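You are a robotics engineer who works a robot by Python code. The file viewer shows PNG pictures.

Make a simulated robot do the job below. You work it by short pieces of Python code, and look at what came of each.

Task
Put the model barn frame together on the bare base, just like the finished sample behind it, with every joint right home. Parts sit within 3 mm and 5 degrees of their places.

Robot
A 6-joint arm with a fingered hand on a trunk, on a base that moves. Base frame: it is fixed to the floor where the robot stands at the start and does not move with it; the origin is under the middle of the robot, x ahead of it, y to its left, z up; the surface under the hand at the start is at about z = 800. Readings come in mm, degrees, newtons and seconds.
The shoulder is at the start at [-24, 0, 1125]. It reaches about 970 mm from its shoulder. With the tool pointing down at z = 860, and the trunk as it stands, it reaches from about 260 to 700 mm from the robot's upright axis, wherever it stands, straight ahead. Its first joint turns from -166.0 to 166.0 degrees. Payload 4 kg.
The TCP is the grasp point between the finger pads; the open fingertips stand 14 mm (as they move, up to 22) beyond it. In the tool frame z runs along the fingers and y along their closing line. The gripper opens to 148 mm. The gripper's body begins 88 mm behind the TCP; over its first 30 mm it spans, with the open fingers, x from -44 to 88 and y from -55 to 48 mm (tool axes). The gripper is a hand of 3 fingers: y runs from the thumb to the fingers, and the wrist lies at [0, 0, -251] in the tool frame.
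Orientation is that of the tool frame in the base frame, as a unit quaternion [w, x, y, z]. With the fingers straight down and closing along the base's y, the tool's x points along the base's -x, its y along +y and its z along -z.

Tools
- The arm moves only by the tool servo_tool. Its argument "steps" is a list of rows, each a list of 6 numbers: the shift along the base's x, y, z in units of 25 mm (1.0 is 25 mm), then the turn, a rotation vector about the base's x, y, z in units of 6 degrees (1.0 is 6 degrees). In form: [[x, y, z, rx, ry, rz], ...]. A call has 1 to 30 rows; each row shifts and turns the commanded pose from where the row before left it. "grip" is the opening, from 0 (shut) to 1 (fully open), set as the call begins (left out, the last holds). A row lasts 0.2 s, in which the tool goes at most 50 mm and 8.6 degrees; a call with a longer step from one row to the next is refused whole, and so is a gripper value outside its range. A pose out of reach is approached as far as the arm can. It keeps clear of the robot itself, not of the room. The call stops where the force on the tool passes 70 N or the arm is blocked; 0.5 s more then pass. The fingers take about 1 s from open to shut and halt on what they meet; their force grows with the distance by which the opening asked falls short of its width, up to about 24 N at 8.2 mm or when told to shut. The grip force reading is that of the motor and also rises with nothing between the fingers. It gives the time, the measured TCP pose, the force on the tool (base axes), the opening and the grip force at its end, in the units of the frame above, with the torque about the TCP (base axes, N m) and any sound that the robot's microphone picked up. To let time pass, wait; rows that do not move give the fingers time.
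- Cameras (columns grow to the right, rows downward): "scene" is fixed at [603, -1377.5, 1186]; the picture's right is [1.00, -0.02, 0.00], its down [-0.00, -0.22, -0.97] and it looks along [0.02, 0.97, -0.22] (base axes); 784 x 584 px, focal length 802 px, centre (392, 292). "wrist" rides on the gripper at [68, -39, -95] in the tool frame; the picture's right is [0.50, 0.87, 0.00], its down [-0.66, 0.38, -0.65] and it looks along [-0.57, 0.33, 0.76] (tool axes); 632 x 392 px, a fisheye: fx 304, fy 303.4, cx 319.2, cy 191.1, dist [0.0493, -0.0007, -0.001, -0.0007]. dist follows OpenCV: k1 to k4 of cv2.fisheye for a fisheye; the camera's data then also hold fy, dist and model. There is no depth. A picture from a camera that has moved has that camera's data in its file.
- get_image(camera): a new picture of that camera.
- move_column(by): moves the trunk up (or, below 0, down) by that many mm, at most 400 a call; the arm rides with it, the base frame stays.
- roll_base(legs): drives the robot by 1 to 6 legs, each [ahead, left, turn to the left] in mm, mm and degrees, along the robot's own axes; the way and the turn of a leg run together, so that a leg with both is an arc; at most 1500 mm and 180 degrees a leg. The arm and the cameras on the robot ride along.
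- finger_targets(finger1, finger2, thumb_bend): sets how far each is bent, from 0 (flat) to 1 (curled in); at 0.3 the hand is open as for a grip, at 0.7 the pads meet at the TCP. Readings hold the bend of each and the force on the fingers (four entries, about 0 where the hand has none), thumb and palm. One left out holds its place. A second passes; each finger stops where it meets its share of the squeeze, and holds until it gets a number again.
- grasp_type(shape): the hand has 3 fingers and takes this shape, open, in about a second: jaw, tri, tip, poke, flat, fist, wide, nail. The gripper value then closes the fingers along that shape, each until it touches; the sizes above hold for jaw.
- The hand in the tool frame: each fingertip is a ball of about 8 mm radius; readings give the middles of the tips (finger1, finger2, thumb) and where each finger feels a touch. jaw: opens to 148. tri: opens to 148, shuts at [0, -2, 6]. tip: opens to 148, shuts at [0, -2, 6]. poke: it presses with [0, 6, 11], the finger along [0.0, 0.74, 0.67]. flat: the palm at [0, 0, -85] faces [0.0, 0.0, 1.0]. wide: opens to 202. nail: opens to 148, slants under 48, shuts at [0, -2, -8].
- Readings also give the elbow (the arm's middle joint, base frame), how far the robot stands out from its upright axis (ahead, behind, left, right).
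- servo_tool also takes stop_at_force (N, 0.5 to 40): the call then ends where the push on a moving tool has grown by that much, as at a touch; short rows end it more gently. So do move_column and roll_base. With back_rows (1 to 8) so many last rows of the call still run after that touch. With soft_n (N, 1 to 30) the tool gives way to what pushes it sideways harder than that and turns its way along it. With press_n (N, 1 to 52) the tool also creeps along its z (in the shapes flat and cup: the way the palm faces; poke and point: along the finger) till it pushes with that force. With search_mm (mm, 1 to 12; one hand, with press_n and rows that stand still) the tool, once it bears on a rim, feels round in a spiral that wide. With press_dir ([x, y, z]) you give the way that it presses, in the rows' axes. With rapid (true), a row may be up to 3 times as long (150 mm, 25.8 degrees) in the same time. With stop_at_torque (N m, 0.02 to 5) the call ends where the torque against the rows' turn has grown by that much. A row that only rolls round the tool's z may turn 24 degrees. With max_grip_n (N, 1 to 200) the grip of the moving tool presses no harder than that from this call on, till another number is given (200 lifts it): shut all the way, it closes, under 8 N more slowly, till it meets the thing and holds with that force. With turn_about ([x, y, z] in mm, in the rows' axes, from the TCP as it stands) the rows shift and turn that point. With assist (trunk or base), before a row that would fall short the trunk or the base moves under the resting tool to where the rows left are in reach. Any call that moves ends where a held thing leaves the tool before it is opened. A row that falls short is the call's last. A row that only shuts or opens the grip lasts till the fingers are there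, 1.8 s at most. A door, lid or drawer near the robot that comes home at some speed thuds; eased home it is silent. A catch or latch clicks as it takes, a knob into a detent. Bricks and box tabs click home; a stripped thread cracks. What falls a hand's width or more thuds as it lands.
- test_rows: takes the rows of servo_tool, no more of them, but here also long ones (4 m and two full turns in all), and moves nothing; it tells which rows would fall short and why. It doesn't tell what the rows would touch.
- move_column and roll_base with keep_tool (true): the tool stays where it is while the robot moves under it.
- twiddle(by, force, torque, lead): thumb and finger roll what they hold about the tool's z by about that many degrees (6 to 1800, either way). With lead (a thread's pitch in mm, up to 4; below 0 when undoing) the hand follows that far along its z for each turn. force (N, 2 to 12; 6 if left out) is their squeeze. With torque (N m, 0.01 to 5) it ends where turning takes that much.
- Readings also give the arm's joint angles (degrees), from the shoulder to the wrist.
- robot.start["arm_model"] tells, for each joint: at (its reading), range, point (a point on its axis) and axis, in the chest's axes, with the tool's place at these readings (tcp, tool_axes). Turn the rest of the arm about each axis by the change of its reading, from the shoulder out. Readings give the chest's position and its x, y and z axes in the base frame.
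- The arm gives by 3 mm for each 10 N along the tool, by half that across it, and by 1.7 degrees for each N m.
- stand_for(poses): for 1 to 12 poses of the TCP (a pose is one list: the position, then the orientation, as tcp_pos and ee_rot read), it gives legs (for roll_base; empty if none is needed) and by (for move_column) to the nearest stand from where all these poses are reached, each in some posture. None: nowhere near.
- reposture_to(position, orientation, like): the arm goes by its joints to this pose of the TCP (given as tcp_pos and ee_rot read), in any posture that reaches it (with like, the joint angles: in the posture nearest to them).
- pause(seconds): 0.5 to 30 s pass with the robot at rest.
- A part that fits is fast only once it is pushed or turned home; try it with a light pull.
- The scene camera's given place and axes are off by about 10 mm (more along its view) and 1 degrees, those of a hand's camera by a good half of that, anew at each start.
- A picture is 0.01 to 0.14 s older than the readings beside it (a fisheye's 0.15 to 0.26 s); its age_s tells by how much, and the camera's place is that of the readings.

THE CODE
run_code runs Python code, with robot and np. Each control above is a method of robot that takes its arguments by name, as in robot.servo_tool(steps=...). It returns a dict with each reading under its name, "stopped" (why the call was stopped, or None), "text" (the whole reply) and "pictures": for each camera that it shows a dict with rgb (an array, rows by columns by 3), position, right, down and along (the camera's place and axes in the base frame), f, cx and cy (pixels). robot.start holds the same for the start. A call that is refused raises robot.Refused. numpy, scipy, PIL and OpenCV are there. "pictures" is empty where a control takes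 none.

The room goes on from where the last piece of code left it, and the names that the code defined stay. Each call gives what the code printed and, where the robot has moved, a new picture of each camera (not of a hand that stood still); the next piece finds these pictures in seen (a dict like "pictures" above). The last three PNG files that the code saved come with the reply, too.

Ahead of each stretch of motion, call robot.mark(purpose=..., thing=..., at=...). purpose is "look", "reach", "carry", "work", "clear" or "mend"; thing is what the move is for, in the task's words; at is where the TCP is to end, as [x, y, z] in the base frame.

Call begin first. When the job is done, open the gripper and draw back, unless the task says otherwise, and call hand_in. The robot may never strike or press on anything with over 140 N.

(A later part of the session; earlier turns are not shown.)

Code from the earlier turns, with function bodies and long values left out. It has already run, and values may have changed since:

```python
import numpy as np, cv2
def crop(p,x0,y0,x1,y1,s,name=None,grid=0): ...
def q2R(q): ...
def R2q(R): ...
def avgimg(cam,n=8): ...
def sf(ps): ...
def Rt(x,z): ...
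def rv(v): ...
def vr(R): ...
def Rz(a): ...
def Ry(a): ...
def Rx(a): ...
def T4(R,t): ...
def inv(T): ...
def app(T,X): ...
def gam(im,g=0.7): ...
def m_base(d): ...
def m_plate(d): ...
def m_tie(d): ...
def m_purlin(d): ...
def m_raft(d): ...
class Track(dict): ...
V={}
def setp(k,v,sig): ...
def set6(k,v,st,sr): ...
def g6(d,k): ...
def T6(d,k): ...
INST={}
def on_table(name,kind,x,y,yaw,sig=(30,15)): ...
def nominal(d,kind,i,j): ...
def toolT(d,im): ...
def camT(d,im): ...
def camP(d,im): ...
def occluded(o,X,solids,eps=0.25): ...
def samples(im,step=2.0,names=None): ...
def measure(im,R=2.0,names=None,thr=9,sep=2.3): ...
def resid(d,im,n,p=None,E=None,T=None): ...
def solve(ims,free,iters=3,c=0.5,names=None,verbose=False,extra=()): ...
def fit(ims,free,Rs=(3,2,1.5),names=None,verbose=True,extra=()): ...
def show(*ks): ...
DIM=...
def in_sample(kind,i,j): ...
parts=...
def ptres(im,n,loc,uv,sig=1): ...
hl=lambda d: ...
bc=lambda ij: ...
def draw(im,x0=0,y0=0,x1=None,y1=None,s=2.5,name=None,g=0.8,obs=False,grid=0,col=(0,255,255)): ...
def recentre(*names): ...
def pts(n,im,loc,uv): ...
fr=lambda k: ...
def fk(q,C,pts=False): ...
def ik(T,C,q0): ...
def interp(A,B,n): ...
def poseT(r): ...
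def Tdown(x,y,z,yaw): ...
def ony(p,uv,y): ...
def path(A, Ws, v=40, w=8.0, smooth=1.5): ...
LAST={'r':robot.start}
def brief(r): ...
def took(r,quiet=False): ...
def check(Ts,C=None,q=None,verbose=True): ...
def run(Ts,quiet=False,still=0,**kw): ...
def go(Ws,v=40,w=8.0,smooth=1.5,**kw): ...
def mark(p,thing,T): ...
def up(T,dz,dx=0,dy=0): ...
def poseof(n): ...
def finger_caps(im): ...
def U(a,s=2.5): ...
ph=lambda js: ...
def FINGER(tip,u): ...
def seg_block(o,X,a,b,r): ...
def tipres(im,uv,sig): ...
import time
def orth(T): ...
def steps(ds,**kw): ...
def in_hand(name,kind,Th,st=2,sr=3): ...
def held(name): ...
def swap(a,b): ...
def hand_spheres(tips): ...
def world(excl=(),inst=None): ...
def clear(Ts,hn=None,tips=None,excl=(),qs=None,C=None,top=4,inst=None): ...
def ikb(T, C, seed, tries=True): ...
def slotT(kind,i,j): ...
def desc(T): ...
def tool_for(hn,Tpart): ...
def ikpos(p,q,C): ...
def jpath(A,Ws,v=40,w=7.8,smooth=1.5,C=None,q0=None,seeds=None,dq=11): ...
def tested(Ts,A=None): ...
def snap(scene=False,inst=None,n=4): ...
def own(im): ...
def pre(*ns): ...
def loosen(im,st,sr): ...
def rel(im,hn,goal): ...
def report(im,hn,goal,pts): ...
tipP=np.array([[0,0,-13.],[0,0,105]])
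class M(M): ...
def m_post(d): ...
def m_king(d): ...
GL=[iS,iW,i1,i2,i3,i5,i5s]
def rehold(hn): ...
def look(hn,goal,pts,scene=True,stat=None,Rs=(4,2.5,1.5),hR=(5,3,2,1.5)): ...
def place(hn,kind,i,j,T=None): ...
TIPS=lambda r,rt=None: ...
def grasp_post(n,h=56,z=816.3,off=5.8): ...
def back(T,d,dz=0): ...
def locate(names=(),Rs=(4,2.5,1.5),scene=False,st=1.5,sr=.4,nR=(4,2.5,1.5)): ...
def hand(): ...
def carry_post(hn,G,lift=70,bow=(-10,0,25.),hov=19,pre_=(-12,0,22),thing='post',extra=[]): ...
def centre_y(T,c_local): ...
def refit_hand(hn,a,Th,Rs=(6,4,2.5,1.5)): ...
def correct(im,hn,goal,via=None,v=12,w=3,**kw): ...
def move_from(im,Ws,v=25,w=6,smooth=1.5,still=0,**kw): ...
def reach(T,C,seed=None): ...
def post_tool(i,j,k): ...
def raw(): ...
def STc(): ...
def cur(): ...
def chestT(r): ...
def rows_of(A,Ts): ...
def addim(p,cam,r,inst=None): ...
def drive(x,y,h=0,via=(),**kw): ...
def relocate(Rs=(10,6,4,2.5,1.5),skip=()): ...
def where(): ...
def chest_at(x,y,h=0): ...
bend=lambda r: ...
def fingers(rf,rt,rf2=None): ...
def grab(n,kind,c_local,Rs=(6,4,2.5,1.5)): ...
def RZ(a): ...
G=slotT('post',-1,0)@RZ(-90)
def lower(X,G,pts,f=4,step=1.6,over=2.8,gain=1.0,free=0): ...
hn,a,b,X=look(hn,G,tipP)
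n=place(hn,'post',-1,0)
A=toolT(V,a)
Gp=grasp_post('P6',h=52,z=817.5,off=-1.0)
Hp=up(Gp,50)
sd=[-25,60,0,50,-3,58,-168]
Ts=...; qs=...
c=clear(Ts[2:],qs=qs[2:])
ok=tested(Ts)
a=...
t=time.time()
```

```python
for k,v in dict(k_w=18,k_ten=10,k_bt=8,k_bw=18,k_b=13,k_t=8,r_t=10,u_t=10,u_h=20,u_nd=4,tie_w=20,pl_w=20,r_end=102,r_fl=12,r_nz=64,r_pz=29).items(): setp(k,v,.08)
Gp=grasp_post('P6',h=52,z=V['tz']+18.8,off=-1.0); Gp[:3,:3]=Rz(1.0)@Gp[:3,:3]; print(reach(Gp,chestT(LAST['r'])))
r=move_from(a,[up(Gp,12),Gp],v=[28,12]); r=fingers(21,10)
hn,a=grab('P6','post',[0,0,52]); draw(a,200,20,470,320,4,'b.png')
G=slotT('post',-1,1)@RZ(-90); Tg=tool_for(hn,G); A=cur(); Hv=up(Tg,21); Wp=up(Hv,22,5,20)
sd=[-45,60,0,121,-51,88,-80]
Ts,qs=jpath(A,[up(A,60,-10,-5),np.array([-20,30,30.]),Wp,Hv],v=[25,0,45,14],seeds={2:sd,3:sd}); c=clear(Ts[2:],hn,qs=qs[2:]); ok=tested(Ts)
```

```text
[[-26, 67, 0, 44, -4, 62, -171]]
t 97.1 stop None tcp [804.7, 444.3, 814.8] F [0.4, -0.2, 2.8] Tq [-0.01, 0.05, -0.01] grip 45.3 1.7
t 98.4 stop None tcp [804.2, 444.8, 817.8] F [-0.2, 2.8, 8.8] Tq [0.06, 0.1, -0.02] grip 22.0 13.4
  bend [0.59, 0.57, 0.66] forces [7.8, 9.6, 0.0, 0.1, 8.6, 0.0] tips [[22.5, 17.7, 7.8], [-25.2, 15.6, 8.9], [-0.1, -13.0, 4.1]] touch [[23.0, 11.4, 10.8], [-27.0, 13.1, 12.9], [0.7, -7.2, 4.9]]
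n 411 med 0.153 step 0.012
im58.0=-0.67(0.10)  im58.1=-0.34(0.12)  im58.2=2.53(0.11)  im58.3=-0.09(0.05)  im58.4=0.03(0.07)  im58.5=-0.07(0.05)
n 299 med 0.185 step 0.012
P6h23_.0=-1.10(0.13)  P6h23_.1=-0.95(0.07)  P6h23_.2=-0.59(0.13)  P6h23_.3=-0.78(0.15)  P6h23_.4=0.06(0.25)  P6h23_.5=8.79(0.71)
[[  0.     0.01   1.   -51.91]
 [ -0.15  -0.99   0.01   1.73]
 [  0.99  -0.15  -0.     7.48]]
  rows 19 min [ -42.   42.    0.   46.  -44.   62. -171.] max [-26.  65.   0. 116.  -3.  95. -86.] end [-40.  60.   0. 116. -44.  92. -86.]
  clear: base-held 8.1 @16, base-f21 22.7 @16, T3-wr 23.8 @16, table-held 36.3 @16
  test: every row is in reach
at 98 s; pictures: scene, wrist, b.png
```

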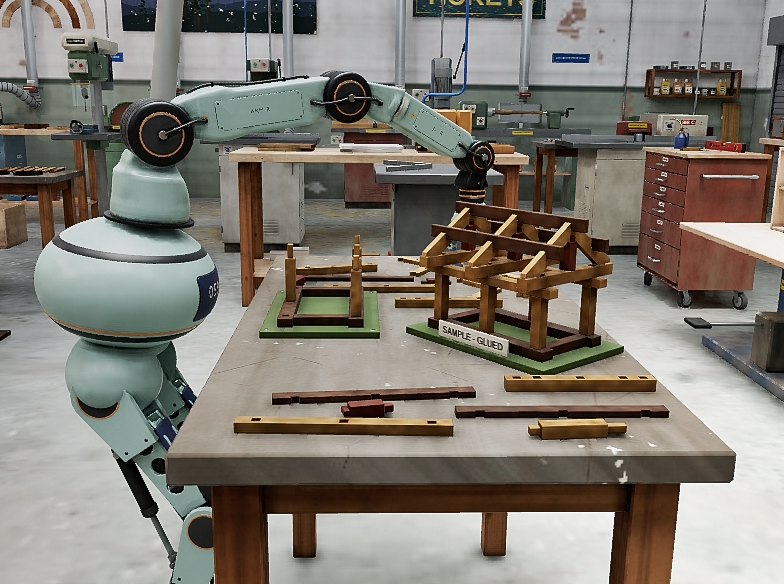

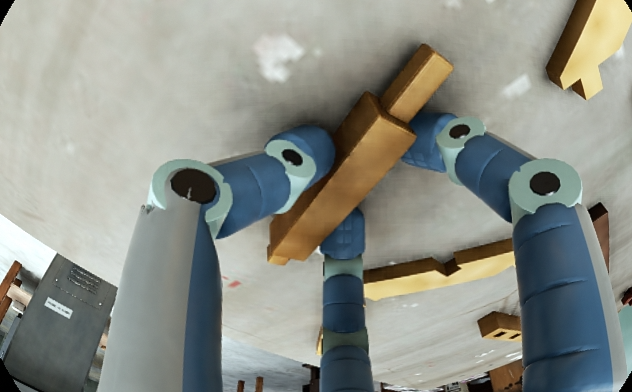

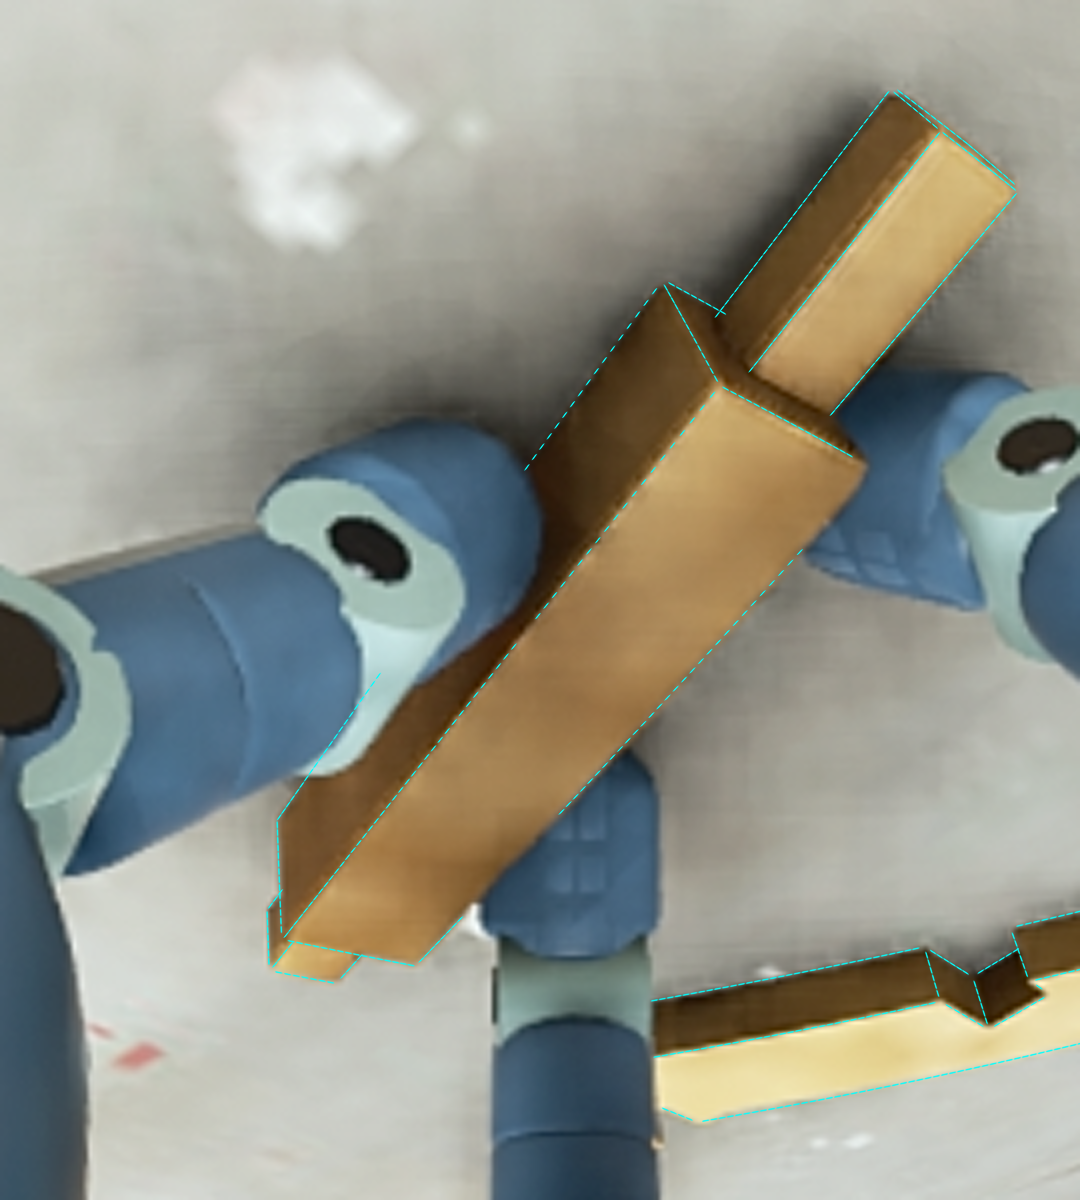

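```python
def rehand(hn,Rs=(8,5,3,2,1.5),Th=None):
    hn=rehold(hn); a=snap()
    if Th is not None: in_hand(hn,INST[hn][0],Th)
    fit([a],pre(hn),Rs=Rs,names=[hn]); show(hn); print(held(hn)[:3]); return hn,a
mark('carry','post',Hv)
r=go([up(cur(),55,-8,-4)],v=25,still=2); hand()
hn,a=rehand(hn); draw(a,200,20,470,320,4,'b.png');
```

```text
t 99.8 stop None tcp [797.1, 439.7, 869.6] F [-0.7, 0.3, 0.6] Tq [0.0, 0.04, 0.0] grip 18.2 9.3
  bend [0.61, 0.57, 0.7] forces [5.0, 4.2, 0.0, 0.1, 9.2, 0.0] tips [[17.9, 16.9, 7.7], [-26.0, 17.3, 9.4], [0.1, -11.0, 7.9]] touch [[18.1, 13.7, 7.2], [-24.8, 11.1, 9.3], [0.3, -6.0, 7.8]]
n 314 med 0.147 step 0.003
P6h24_.0=1.03(0.07)  P6h24_.1=1.28(0.06)  P6h24_.2=-0.16(0.03)  P6h24_.3=2.91(0.11)  P6h24_.4=-0.19(0.16)  P6h24_.5=-4.43(0.66)
[[  0.01   0.06   1.   -52.05]
 [ -0.07  -1.     0.06   0.32]
 [  1.    -0.07  -0.     8.31]]
at 100 s; pictures: scene, wrist, b.png
```

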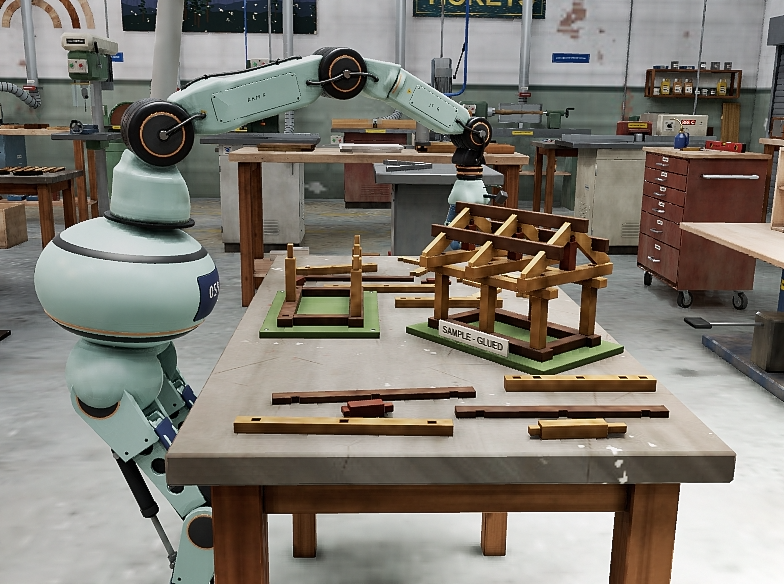

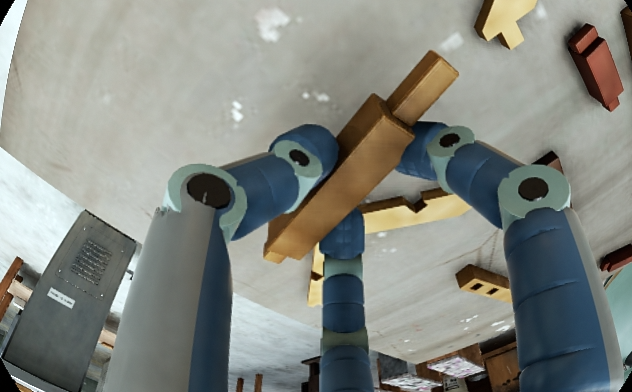

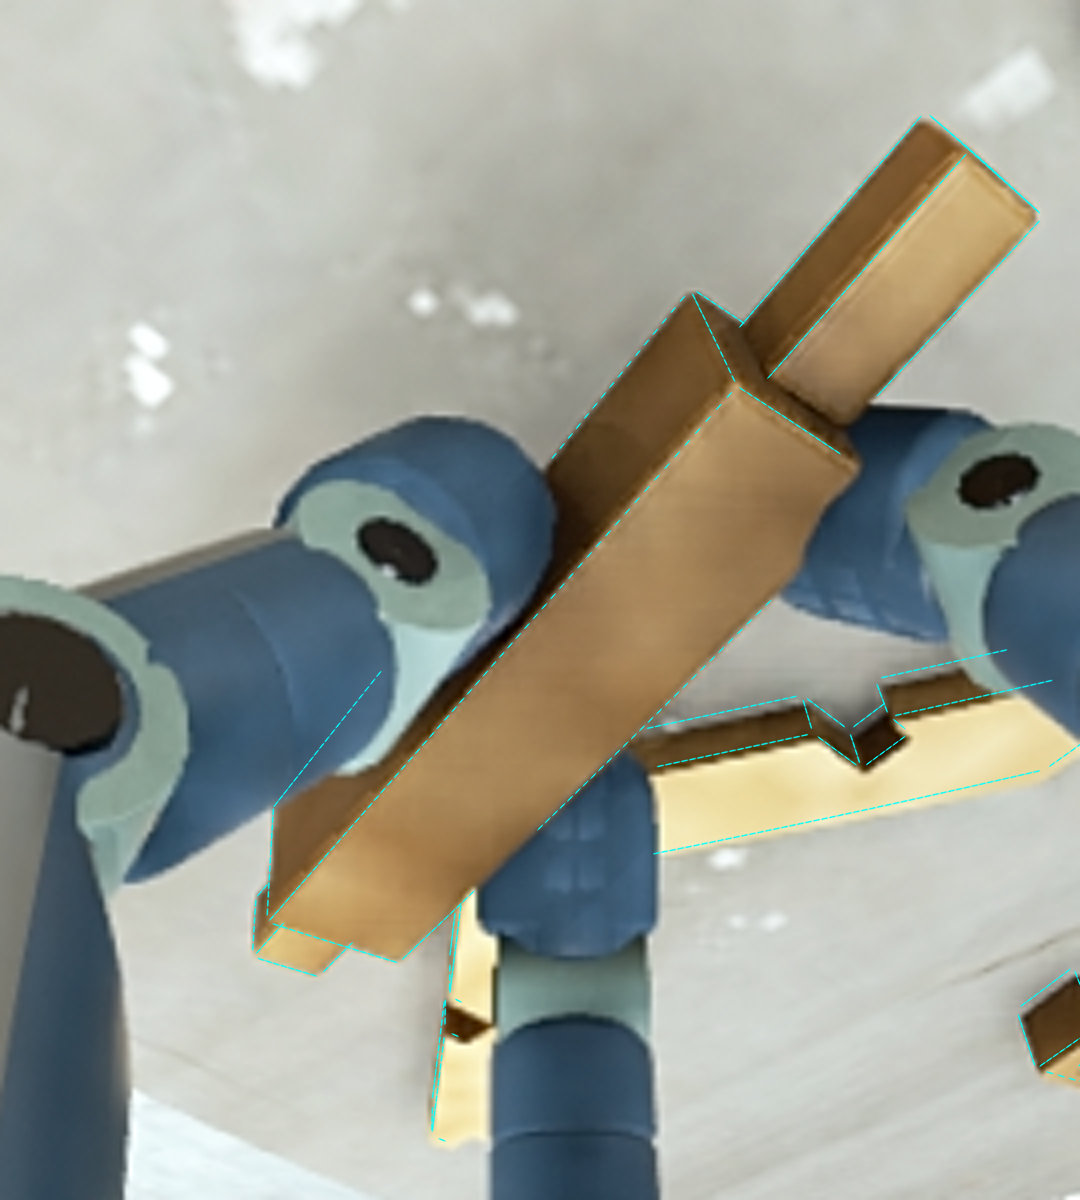

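```python
Tg=tool_for(hn,G); A=cur(); Hv=up(Tg,23); Wp=up(Hv,22,5,20)
Ts,qs=jpath(A,[np.array([-20,30,35.]),Wp,Hv],v=[0,45,14],seeds={1:sd,2:sd}); c=clear(Ts,hn,qs=qs); ok=tested(Ts)
if c>5 and ok:
    mark('carry','post',Ts[-1]); r=run(Ts,still=2); hand()
    hn,a,b,X=look(hn,G,tipP,hR=(7,4,2.5,1.5),Rs=(6,4,2.5,1.5)); draw(a,name='a.png')
```

```text
rows 17 min [ -44.   41.    0.   53.  -46.   64. -168.] max [-26.  59.   0. 118.  -5.  94. -88.] end [-42.  59.   0. 118. -46.  92. -88.]
  clear: base-held 10.1 @16, T3-wr 25.3 @16, base-f21 25.5 @16, table-held 38.3 @16
  test: every row is in reach
t 103.7 stop None tcp [436.1, 156.6, 903.0] F [1.0, 0.5, -0.4] Tq [-0.01, -0.02, -0.04] grip 18.1 9.3
  bend [0.61, 0.57, 0.7] forces [5.1, 3.9, 0.0, 0.1, 9.0, 0.0] tips [[17.0, 16.7, 8.2], [-26.0, 17.3, 9.4], [0.1, -11.0, 7.9]] touch [[18.4, 13.9, 8.3], [-25.4, 11.4, 7.4], [0.5, -4.2, 7.1]]
n 1279 med 0.198 step 0.004
n 291 med 0.134 step 0.009
  rel [ 1.42  0.03 22.44] rot [ 0.45 -0.42  1.48]  pts [[1.52, 0.13, 22.44], [0.66, -0.81, 22.43]]
n 296 med 0.129 step 0.003
  rel [ 1.42  0.03 22.44] rot [ 0.45 -0.42  1.51]  pts [[1.52, 0.13, 22.44], [0.66, -0.81, 22.43]]
im60.0=-1.68(0.06)  im60.1=-0.24(0.05)  im60.2=-0.42(0.04)  im60.3=0.14(0.02)  im60.4=0.15(0.01)  im60.5=0.06(0.02)
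  in hand [-52.44   0.26   8.  ] rot [-123.13    2.05 -122.15]
at 104 s; pictures: scene, wrist, a.png
```

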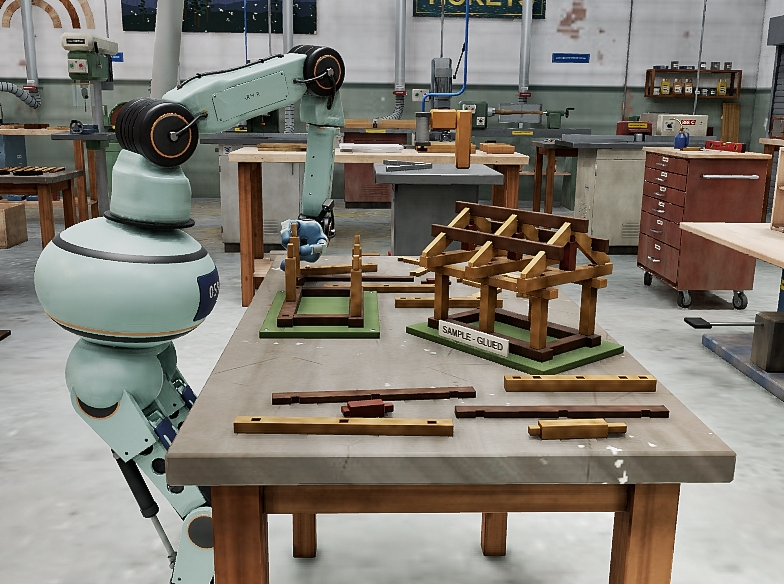

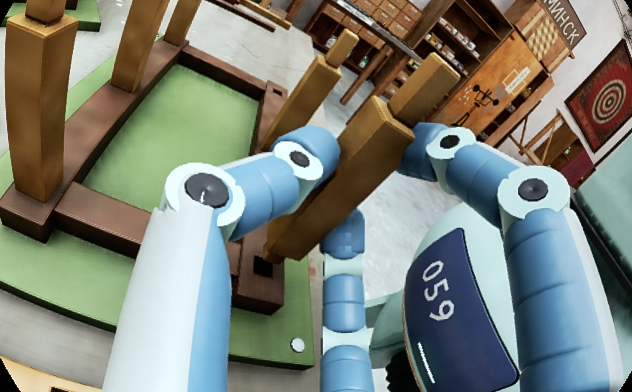

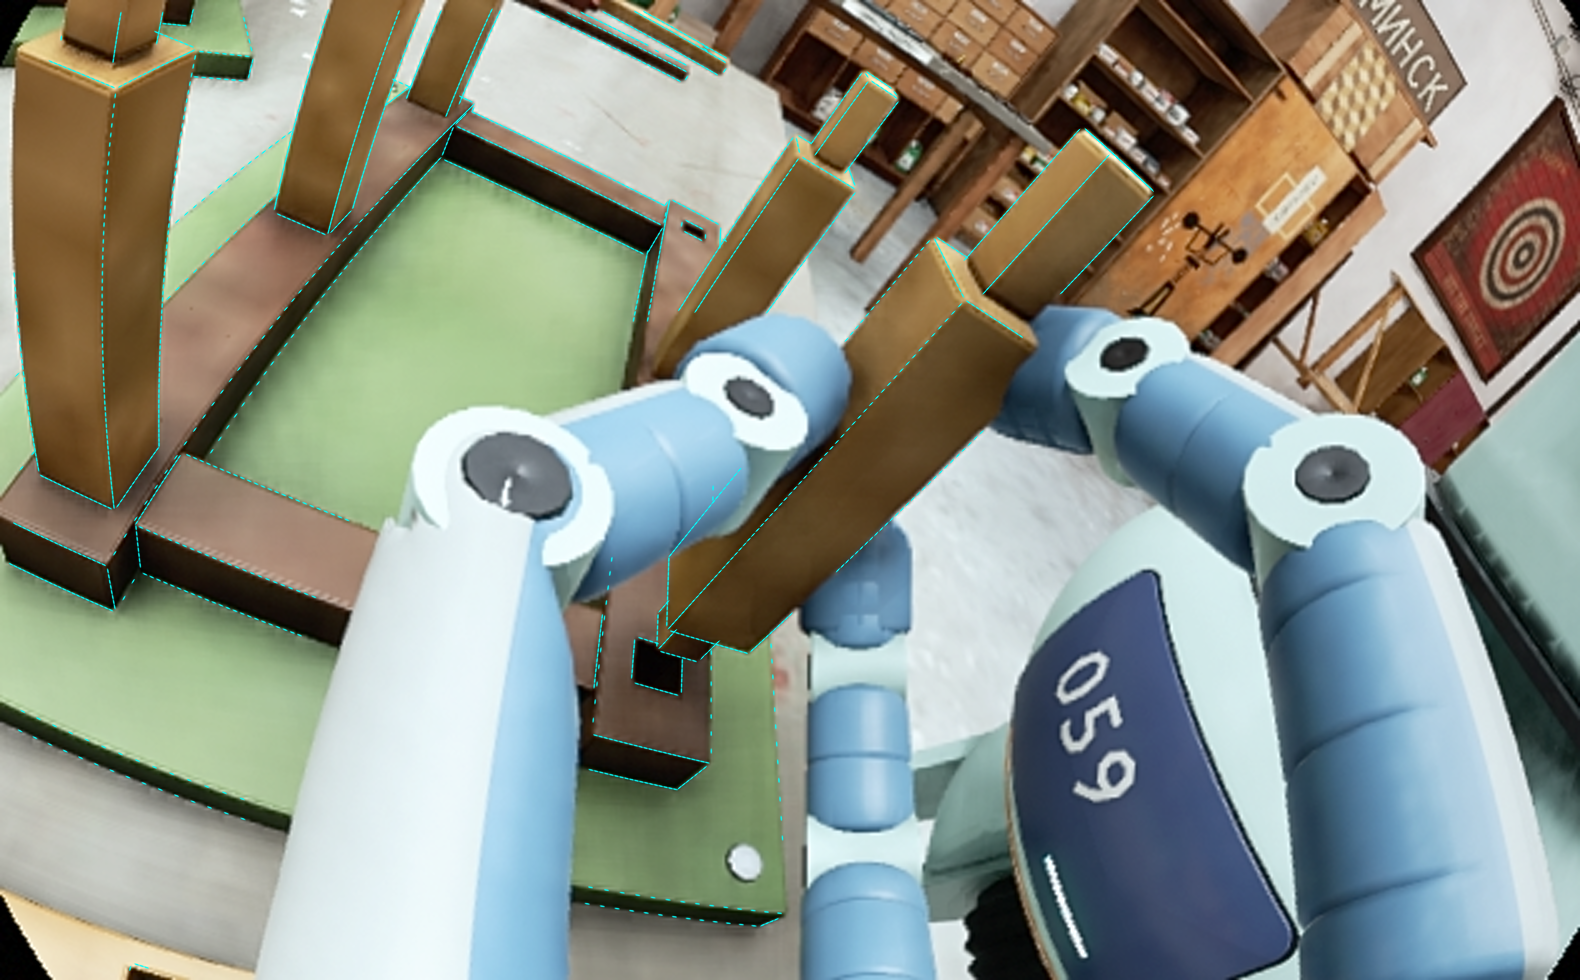

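```python
GL.append(a)
r=correct(a,hn,up(G,16))
hn,a,b,X=look(hn,G,tipP)
e=(app(X,tipP)-tipP)[0]
if np.abs(e[:2]).max()<1.2:
    mark('work','post',tool_for(hn,G)); r=lower(X,G,tipP)
    hn,a,b,X=look(hn,G,tipP); hand()
```

```text
t 104.6 stop None tcp [436.3, 157.6, 895.2] F [0.9, 0.7, 0.5] Tq [0.0, -0.02, -0.01] grip 18.1 8.8
n 1194 med 0.198 step 0.003
n 223 med 0.384 step 0.094
  rel [-0.61  1.28 15.74] rot [-0.68 -1.09  0.01]  pts [[-0.36, 1.12, 15.74], [-2.6, 2.53, 15.71]]
n 235 med 0.311 step 0.016
  rel [-0.63  1.29 15.73] rot [-0.62 -1.    0.33]  pts [[-0.4, 1.15, 15.73], [-2.47, 2.42, 15.71]]
im62.0=-0.74(0.07)  im62.1=-1.64(0.05)  im62.2=-0.25(0.04)  im62.3=0.06(0.02)  im62.4=-0.01(0.02)  im62.5=0.06(0.03)
  in hand [-52.09   0.22   7.9 ] rot [-124.79    2.49 -121.2 ]
t 107.8 stop stopped in row 13: the force on the tool changed by as much as was asked; the commanded pose now lies on the row's line, as far along as the tool got tcp [436.6, 157.9, 879.3] F [-0.1, 0.0, -0.3] Tq [-0.01, 0.02, -0.01] grip 16.5 7.8
n 1068 med 0.192 step 0.009
n 181 med 0.208 step 0.075
  rel [ 1.02 -0.38 -0.12] rot [-1.38 -2.09 -0.07]  pts [[1.49, -0.69, -0.11], [-2.81, 2.15, -0.22]]
n 183 med 0.228 step 0.06
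  rel [ 1.02 -0.37 -0.14] rot [-1.26 -1.9   0.48]  pts [[1.45, -0.66, -0.13], [-2.48, 1.93, -0.22]]
im64.0=-1.45(0.07)  im64.1=-1.24(0.04)  im64.2=0.31(0.04)  im64.3=0.10(0.02)  im64.4=0.03(0.02)  im64.5=0.04(0.03)
  in hand [-51.79   0.9    8.94] rot [-126.05    3.22 -120.44]
  bend [0.61, 0.58, 0.69] forces [4.2, 4.0, 0.1, 0.0, 7.7, 0.0] tips [[17.0, 16.7, 8.2], [-24.2, 17.3, 8.8], [0.2, -10.3, 6.6]] touch [[17.2, 14.5, 8.0], [-23.8, 11.7, 7.4], [-0.7, -5.0, 6.1]]
at 108 s; pictures: scene, wrist
```

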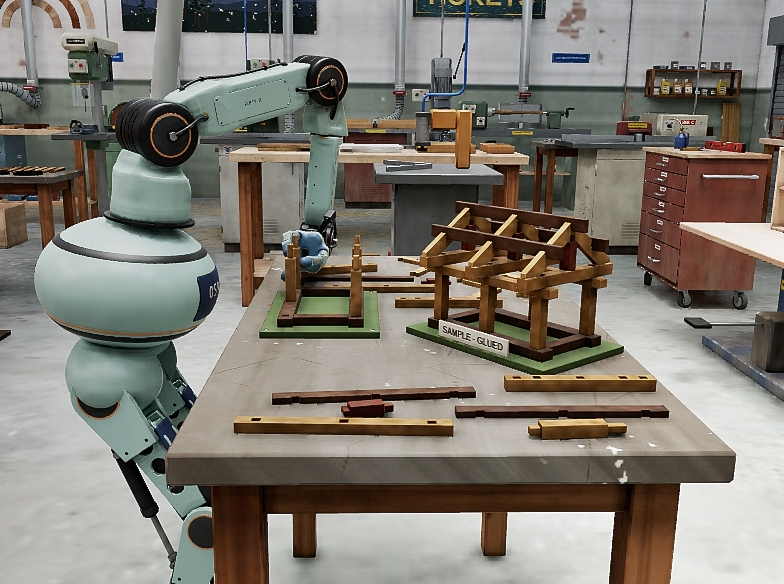

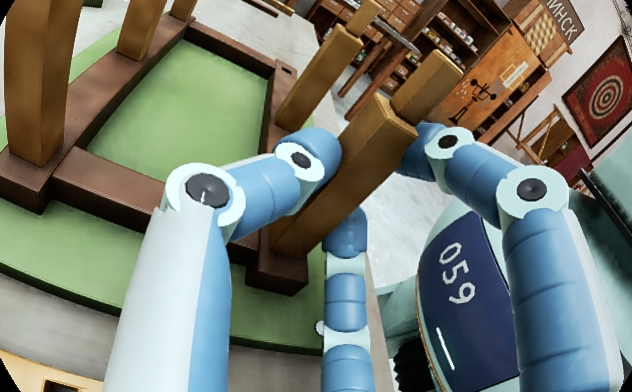

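```python
mark('clear','post',up(cur(),45,0,55))
r=fingers(42,25); n=place(hn,'post',-1,1); a=locate([n])
def grasp_bar(n,flip=False,x=0,off=0,z=18.3):
    T=poseof(n); a=V[n+'.a']+(180 if flip else 0); c=np.array([V[n+'.x'],V[n+'.y'],0])+Rz(V[n+'.a'])@[x,0,0]
    G=Tdown(c[0],c[1],V['tz']+z,a); G[:3,3]+=G[:3,1]*off; return G
Gp=grasp_bar('A2',True,off=-1.5); Hp=up(Gp,50); print(reach(Hp,chestT(LAST['r']))); clear([Gp])
A=cur(); sd=[-14,30,0,114,-5,29,-70]
Ts,qs=jpath(A,[up(A,3,-2,26),up(A,40,5,70),np.array([-10,25,20.]),up(Hp,35,0,12),Hp],v=[15,35,0,48,25],seeds={3:sd,4:sd})
c=clear(Ts,qs=qs); c=clear(Ts[2:],qs=qs[2:]); ok=tested(Ts)
if ok and c>5:
    mark('reach','wall plate',Gp); r=run(Ts,still=2); a=locate(['A2']); GL.append(a); draw(a,name='a.png')
```

```text
t 108.8 stop None tcp [436.8, 157.9, 879.4] F [0.1, -0.1, -0.2] Tq [0.0, 0.01, 0.01] grip 46.3 0.0
  bend [0.51, 0.51, 0.6] forces [0.1, 0.0, 0.0, 0.1, 0.0, 0.1] tips [[36.4, 22.3, 5.9], [-37.1, 21.6, 6.9], [0.5, -26.7, 6.0]] touch None
n 1083 med 0.201 step 0.006
im66.0=-1.51(0.07)  im66.1=-1.27(0.05)  im66.2=0.28(0.04)  im66.3=0.18(0.02)  im66.4=0.06(0.02)  im66.5=0.09(0.03)
n 332 med 0.177 step 0.002
Bpost-11.0=0.23(0.08)  Bpost-11.1=0.33(0.11)  Bpost-11.2=0.09(0.02)  Bpost-11.3=-0.24(0.17)  Bpost-11.4=0.13(0.12)  Bpost-11.5=0.04(0.55)
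[[-13, 28, 0, 117, -4, 28, -78]]
  clear: A2-f22 0.6 @0, table-f22 1.9 @0, base-th2 13.4 @0, Bpost11-cam 14.2 @0
  rows 22 min [-47.  24.   0. 109. -45.  28. -93.] max [-13.  63.   0. 117.  -4.  97. -77.] end [-13.  28.   0. 117.  -4.  28. -78.]
  clear: Bpost-11-f22 2.9 @0, T3-wr 6.0 @0, base-f22 6.3 @0, K2-f20 17.0 @1
  clear: K2-f20 20.7 @0, T3-wr 23.3 @0, Bpost-11-f22 24.7 @0, base-f21 28.7 @0
  test: every row is in reach
t 113.7 stop None tcp [610.7, 241.0, 865.6] F [0.5, -0.6, 0.5] Tq [-0.03, -0.01, 0.01] grip 46.3 0.0
n 1114 med 0.176 step 0.0
im67.0=-0.41(0.04)  im67.1=-0.74(0.07)  im67.2=1.64(0.04)  im67.3=-0.02(0.02)  im67.4=0.19(0.01)  im67.5=0.06(0.02)
n 188 med 0.251 step 0.003
A2.x=609.47(0.06)  A2.y=241.86(0.05)  A2.a=3.41(0.05)
at 114 s; pictures: scene, wrist, a.png
```

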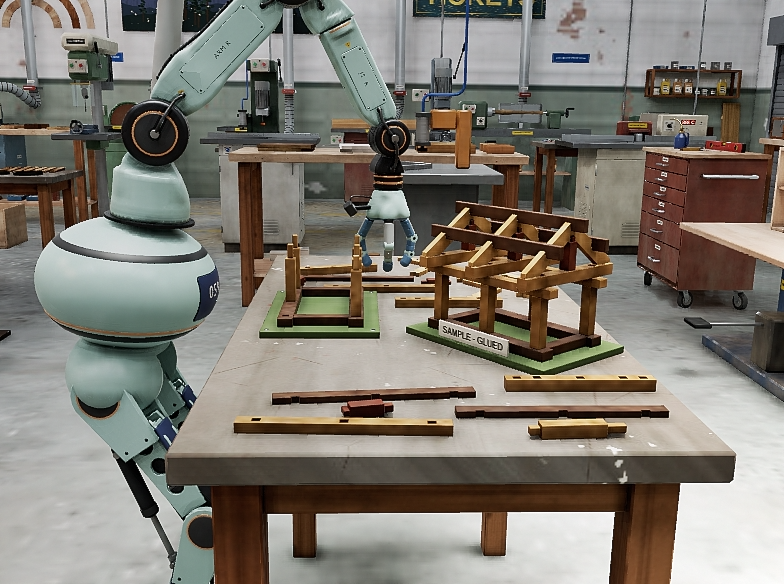

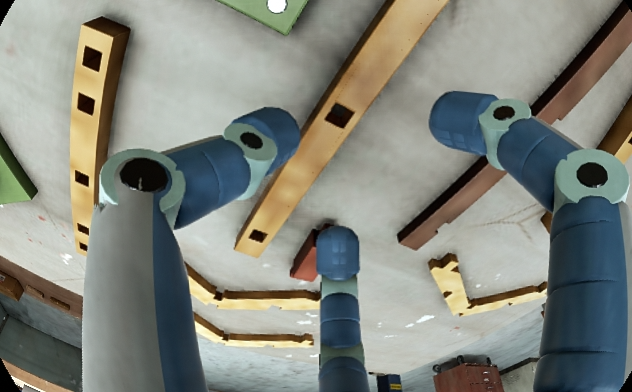

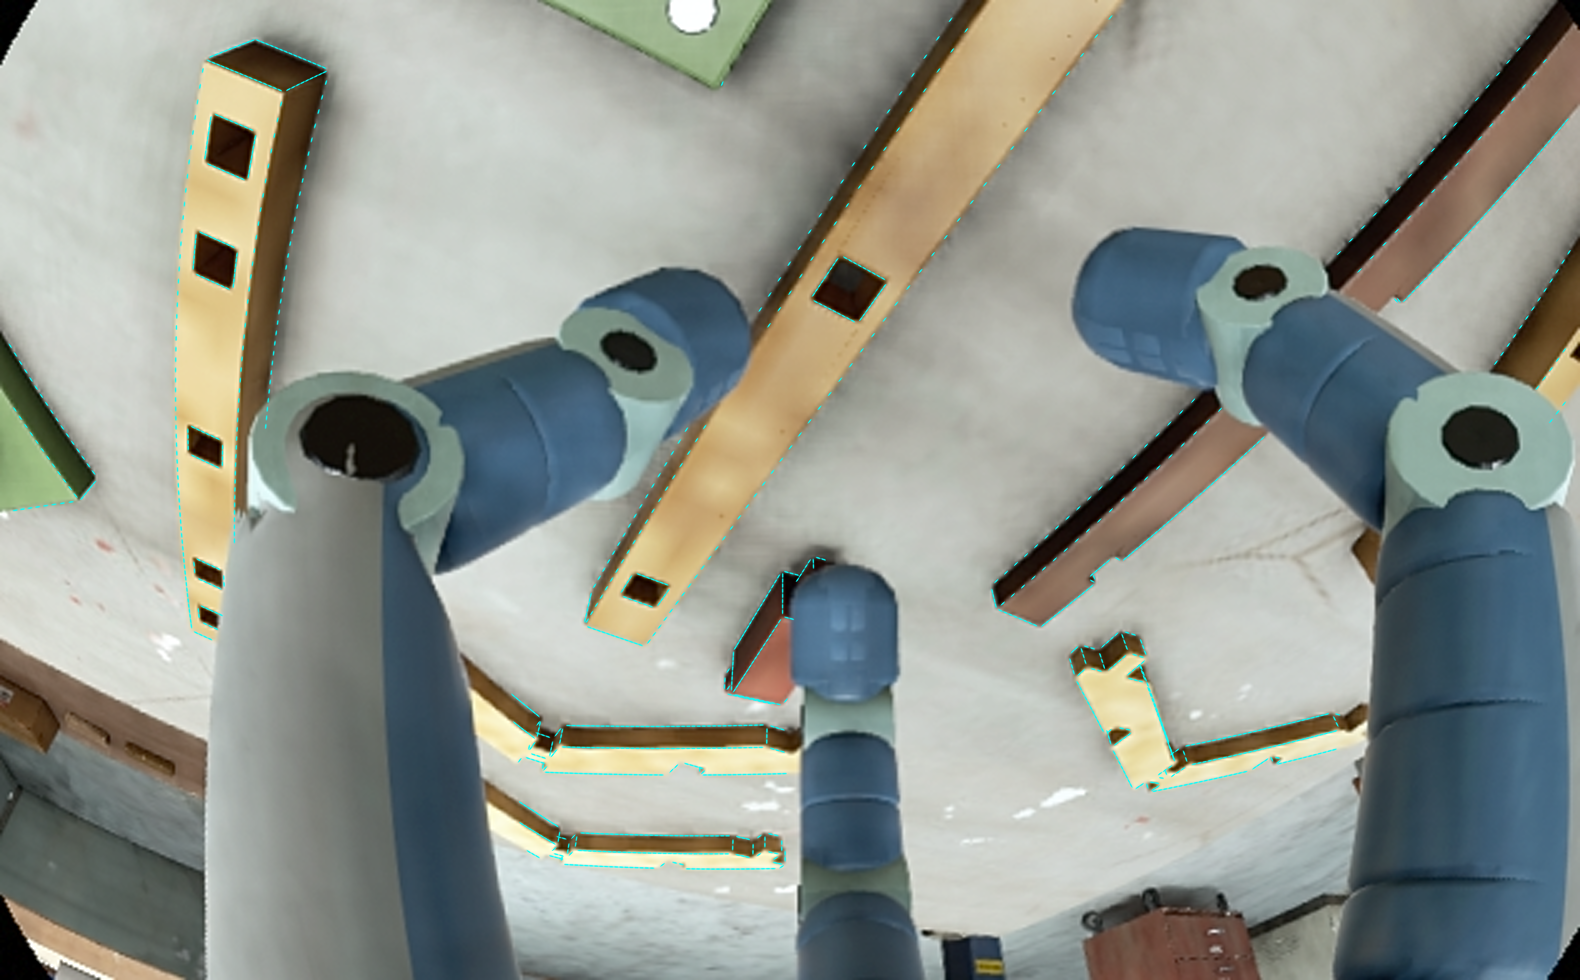

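```python
Gp=grasp_bar('A2',True,off=-1.0,z=18.9)
r=move_from(a,[up(Gp,12),Gp],v=[28,10]); r=fingers(24,11)
hn,a=grab('A2','plate',[0,0,7]); draw(a,name='b.png');
```

```text
t 114.9 stop None tcp [609.2, 240.9, 819.6] F [-0.2, 0.5, 0.2] Tq [-0.02, 0.02, 0.01] grip 46.3 0.0
t 116.1 stop None tcp [609.0, 240.9, 819.5] F [0.2, -0.5, 0.2] Tq [0.0, 0.05, 0.02] grip 19.7 20.5
  bend [0.62, 0.61, 0.68] forces [10.5, 10.3, 0.0, 0.0, 20.8, 0.0] tips [[19.2, 15.3, 5.9], [-19.5, 14.4, 6.1], [0.1, -14.0, 6.2]] touch [[18.4, 11.3, 8.7], [-18.5, 9.5, 8.1], [-0.1, -9.7, 6.5]]
n 995 med 0.178 step 0.007
im68.0=-0.65(0.04)  im68.1=0.02(0.05)  im68.2=1.09(0.03)  im68.3=0.04(0.01)  im68.4=0.03(0.01)  im68.5=-0.08(0.02)
n 161 med 0.172 step 0.014
A2h28_.0=0.22(0.26)  A2h28_.1=0.79(0.15)  A2h28_.2=-0.30(0.36)  A2h28_.3=0.69(0.55)  A2h28_.4=-0.03(0.13)  A2h28_.5=-0.13(0.08)
[[-1.   -0.   -0.   -0.28]
 [-0.    1.   -0.01  1.22]
 [ 0.   -0.01 -1.   19.72]]
at 116 s; pictures: scene, wrist, b.png
```

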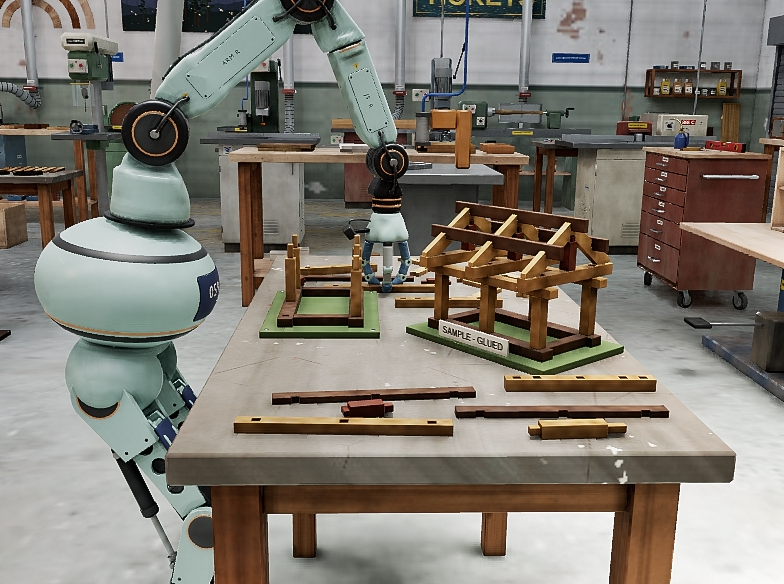

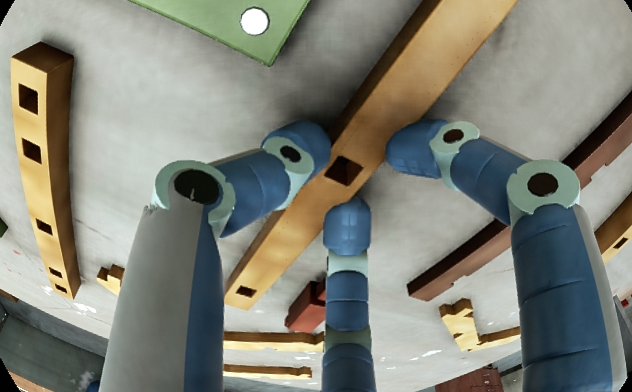

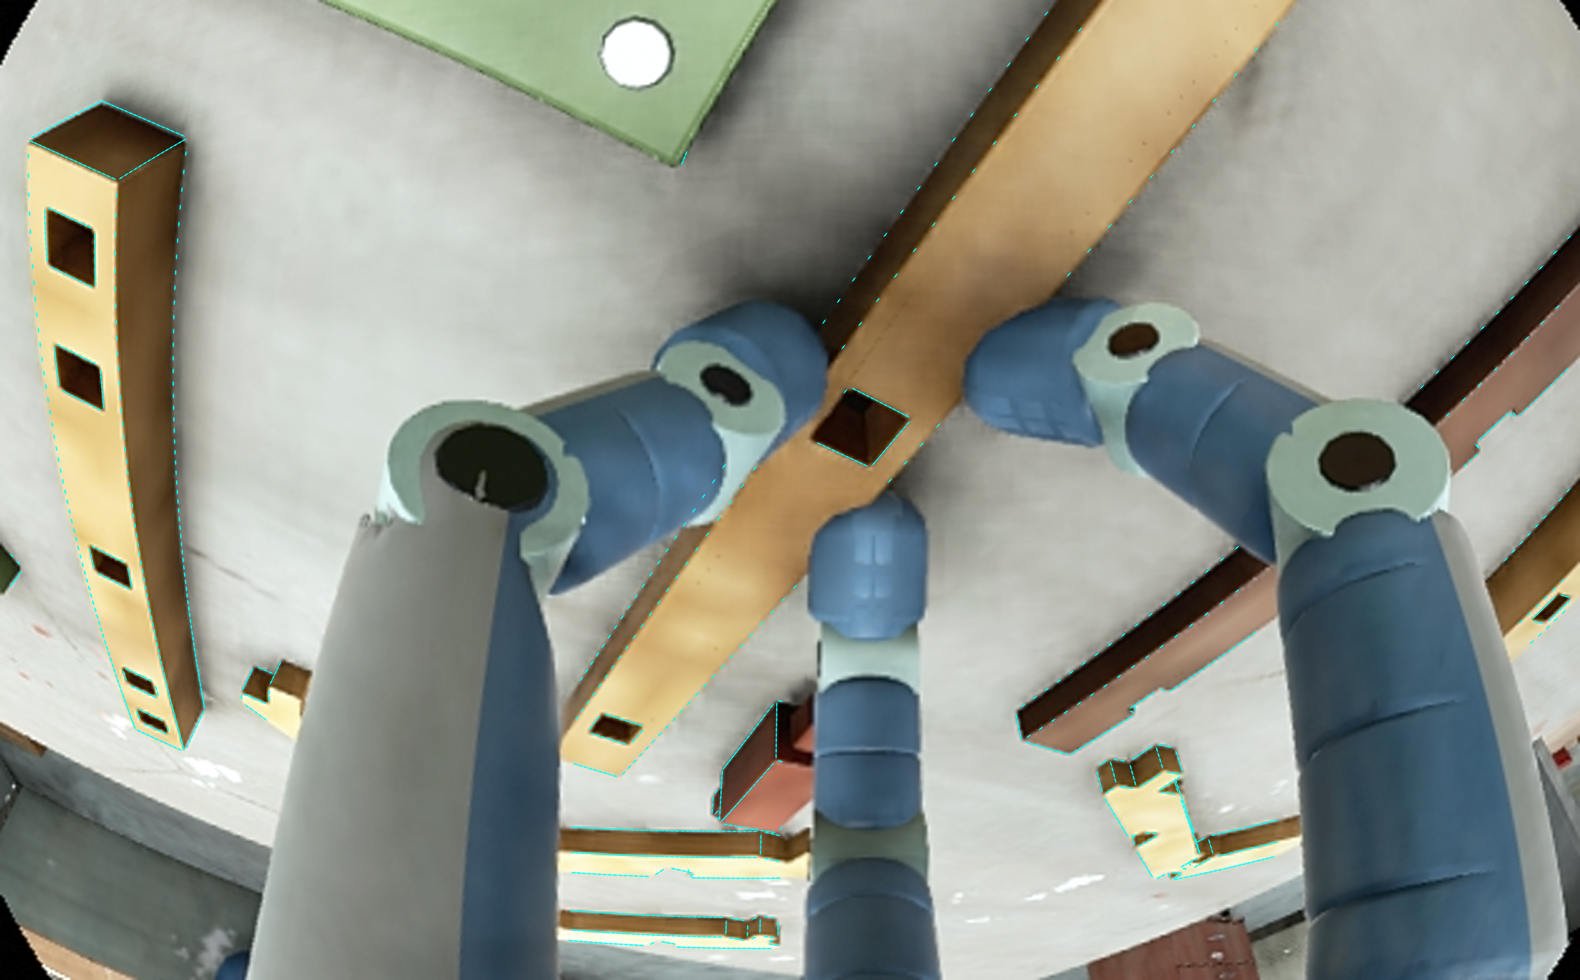

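```python
G=slotT('plate',1,0)@RZ(180); Tg=tool_for(hn,G); print(Tg)
mark('carry','wall plate',up(Tg,35))
r=go([up(cur(),18)],v=9,still=2); hand()
hn,a=rehand(hn,Rs=(5,3,2,1.5)); draw(a,name='b.png');
```

```text
[[ -0.04   1.    -0.01 553.89]
 [  1.     0.04  -0.    49.15]
 [ -0.    -0.01  -1.   927.24]
 [  0.     0.     0.     1.  ]]
t 117.3 stop None tcp [611.6, 241.6, 836.0] F [0.2, -0.3, -0.7] Tq [0.02, 0.01, 0.0] grip 19.6 21.0
  bend [0.62, 0.61, 0.67] forces [10.5, 10.4, 0.1, 0.1, 20.9, 0.0] tips [[19.2, 15.3, 5.9], [-19.5, 14.4, 6.1], [0.1, -14.0, 6.2]] touch [[19.1, 10.1, 8.2], [-19.7, 10.1, 8.5], [0.4, -10.3, 6.7]]
n 146 med 0.189 step 0.002
A2h29_.0=0.21(0.33)  A2h29_.1=-0.67(0.22)  A2h29_.2=0.78(0.47)  A2h29_.3=-1.29(0.68)  A2h29_.4=-0.29(0.17)  A2h29_.5=-0.52(0.11)
[[-1.   -0.01  0.   -0.49]
 [-0.01  1.    0.01  0.54]
 [-0.    0.01 -1.   18.94]]
at 117 s; pictures: scene, wrist, b.png
```

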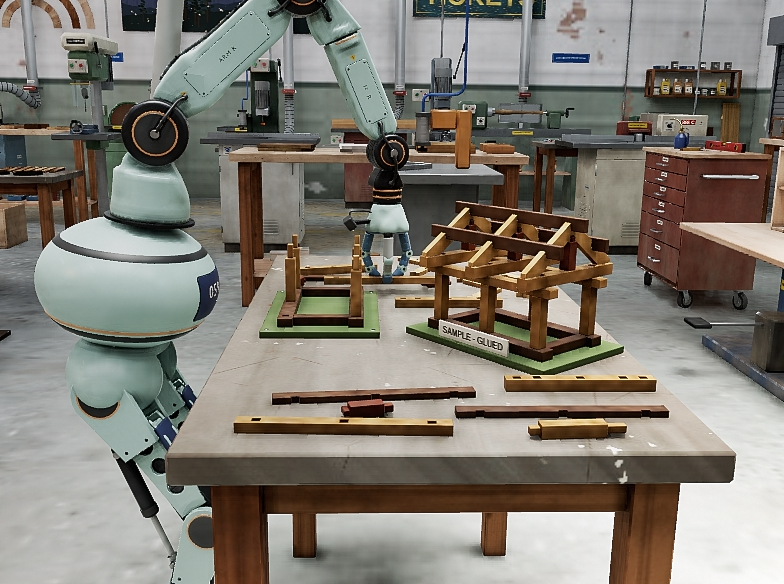

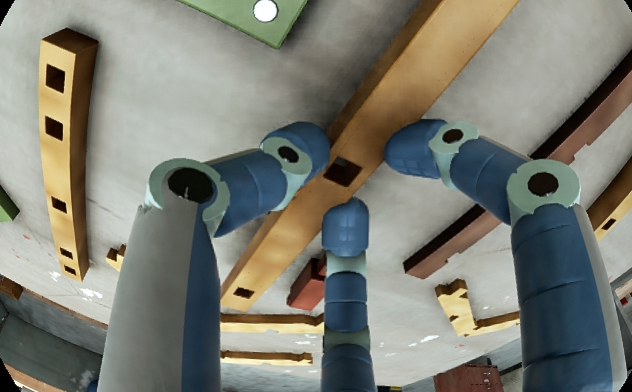

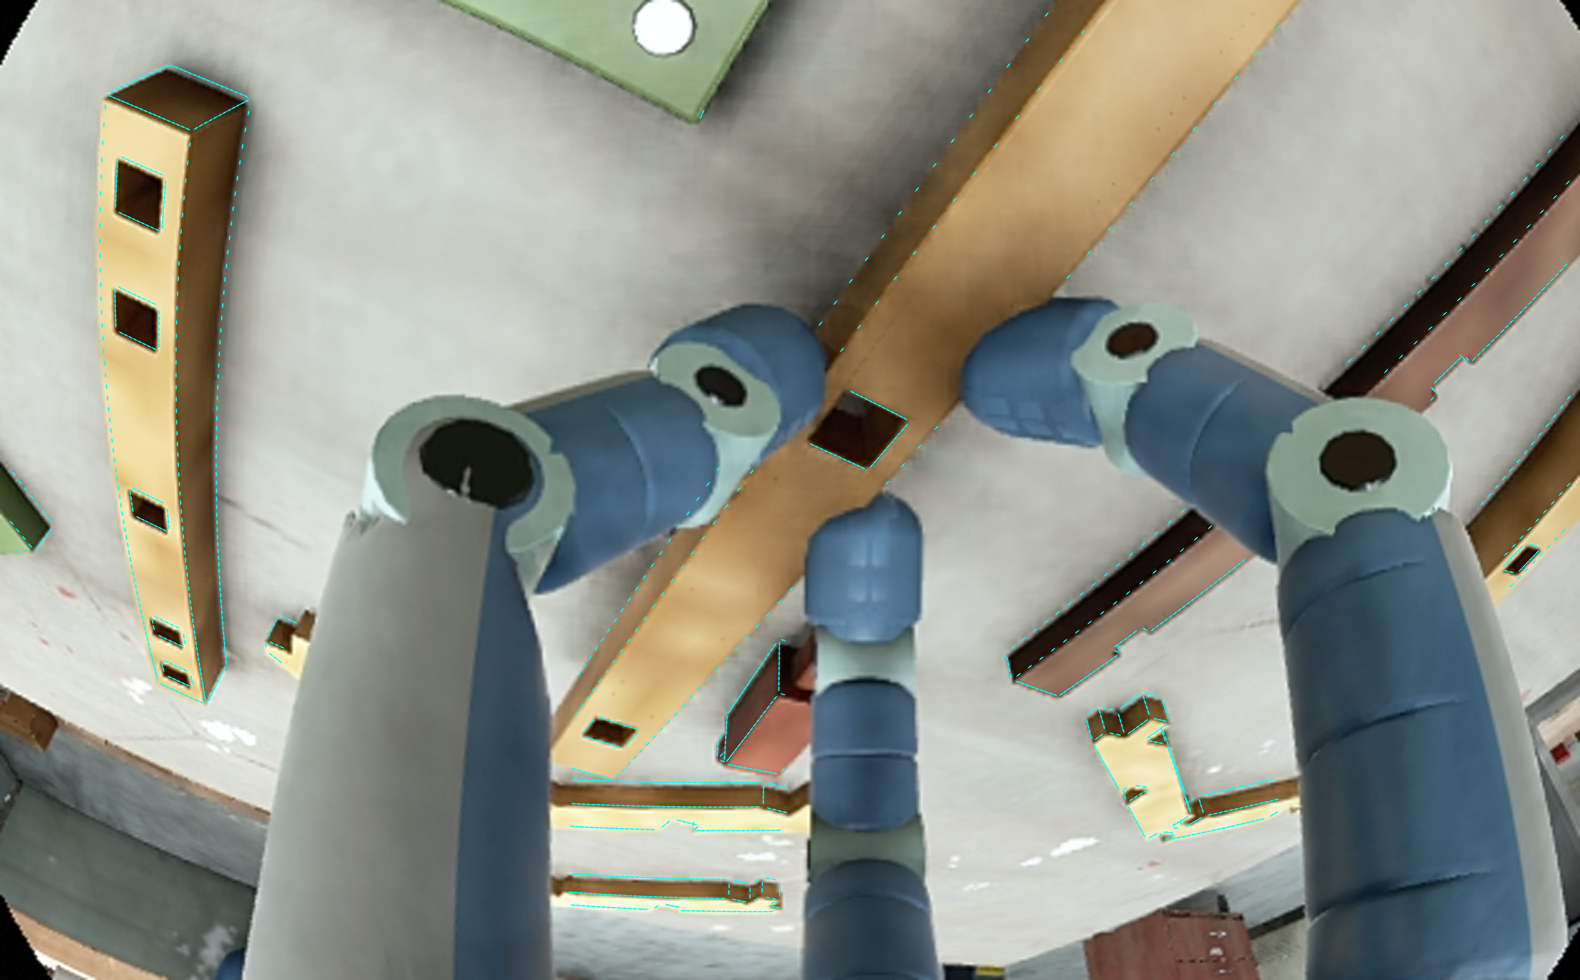

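```python
holesP=np.array([[-105,0,0.],[0,0,0],[105,0,0]])
Tg=tool_for(hn,G); A=cur(); Hv=up(Tg,25+9); W1=up(A,128,-5,5); W1[:3,:3]=Rz(-10)@W1[:3,:3]
Ts=path(A,[W1,up(Hv,18,0,10),Hv],v=[35,30,12],w=7); qs,_=check(Ts); c=clear(Ts,hn,qs=qs); ok=tested(Ts)
if c>6 and ok:
    r=run(Ts,still=2); hand()
    hn,a,b,X=look(hn,G,holesP,hR=(5,3,2,1.5),Rs=(6,4,2.5,1.5)); draw(a,name='a.png'); draw(b,320,190,400,300,10,'b.png')
```

```text
rows 19 err 0.0 min [-14.   9.   0. 116.  -4.  25. -76.] max [ 15.  31.   0. 126.   4.  40. -19.] end [ 15.  11.   0. 126.   4.  35. -20.] dq 5.0
  clear: Bpost10-held 10.5 @18, Bpost10-th2 14.6 @18, Bpost11-held 17.0 @18, Bpost1-1-held 17.3 @18
  test: every row is in reach
t 121.6 stop None tcp [553.8, 47.3, 962.2] F [0.1, 0.6, -0.6] Tq [-0.02, 0.02, 0.01] grip 19.6 20.9
  bend [0.62, 0.61, 0.67] forces [10.6, 10.5, 0.1, 0.1, 21.1, 0.0] tips [[19.2, 15.3, 5.9], [-19.5, 14.4, 6.1], [0.1, -14.0, 6.2]] touch [[18.4, 9.9, 8.3], [-19.0, 9.2, 7.9], [0.9, -9.9, 7.1]]
n 2035 med 0.217 step 0.002
n 157 med 0.167 step 0.001
  rel [ 0.89 -0.97 33.99] rot [-0.35  0.06  0.23]  pts [[0.89, -1.38, 34.1], [0.89, -0.97, 33.99], [0.89, -0.55, 33.88]]
n 184 med 0.155 step 0.014
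  rel [ 0.72 -1.04 34.23] rot [-0.07  0.15  0.28]  pts [[0.72, -1.56, 34.51], [0.72, -1.04, 34.23], [0.72, -0.53, 33.95]]
im70.0=0.77(0.04)  im70.1=0.72(0.05)  im70.2=2.45(0.06)  im70.3=0.03(0.01)  im70.4=0.09(0.01)  im70.5=-0.03(0.01)
  in hand [-0.38  0.39 18.58] rot [   1.21 -179.91   -0.94]
at 122 s; pictures: scene, wrist, a.png, b.png
```

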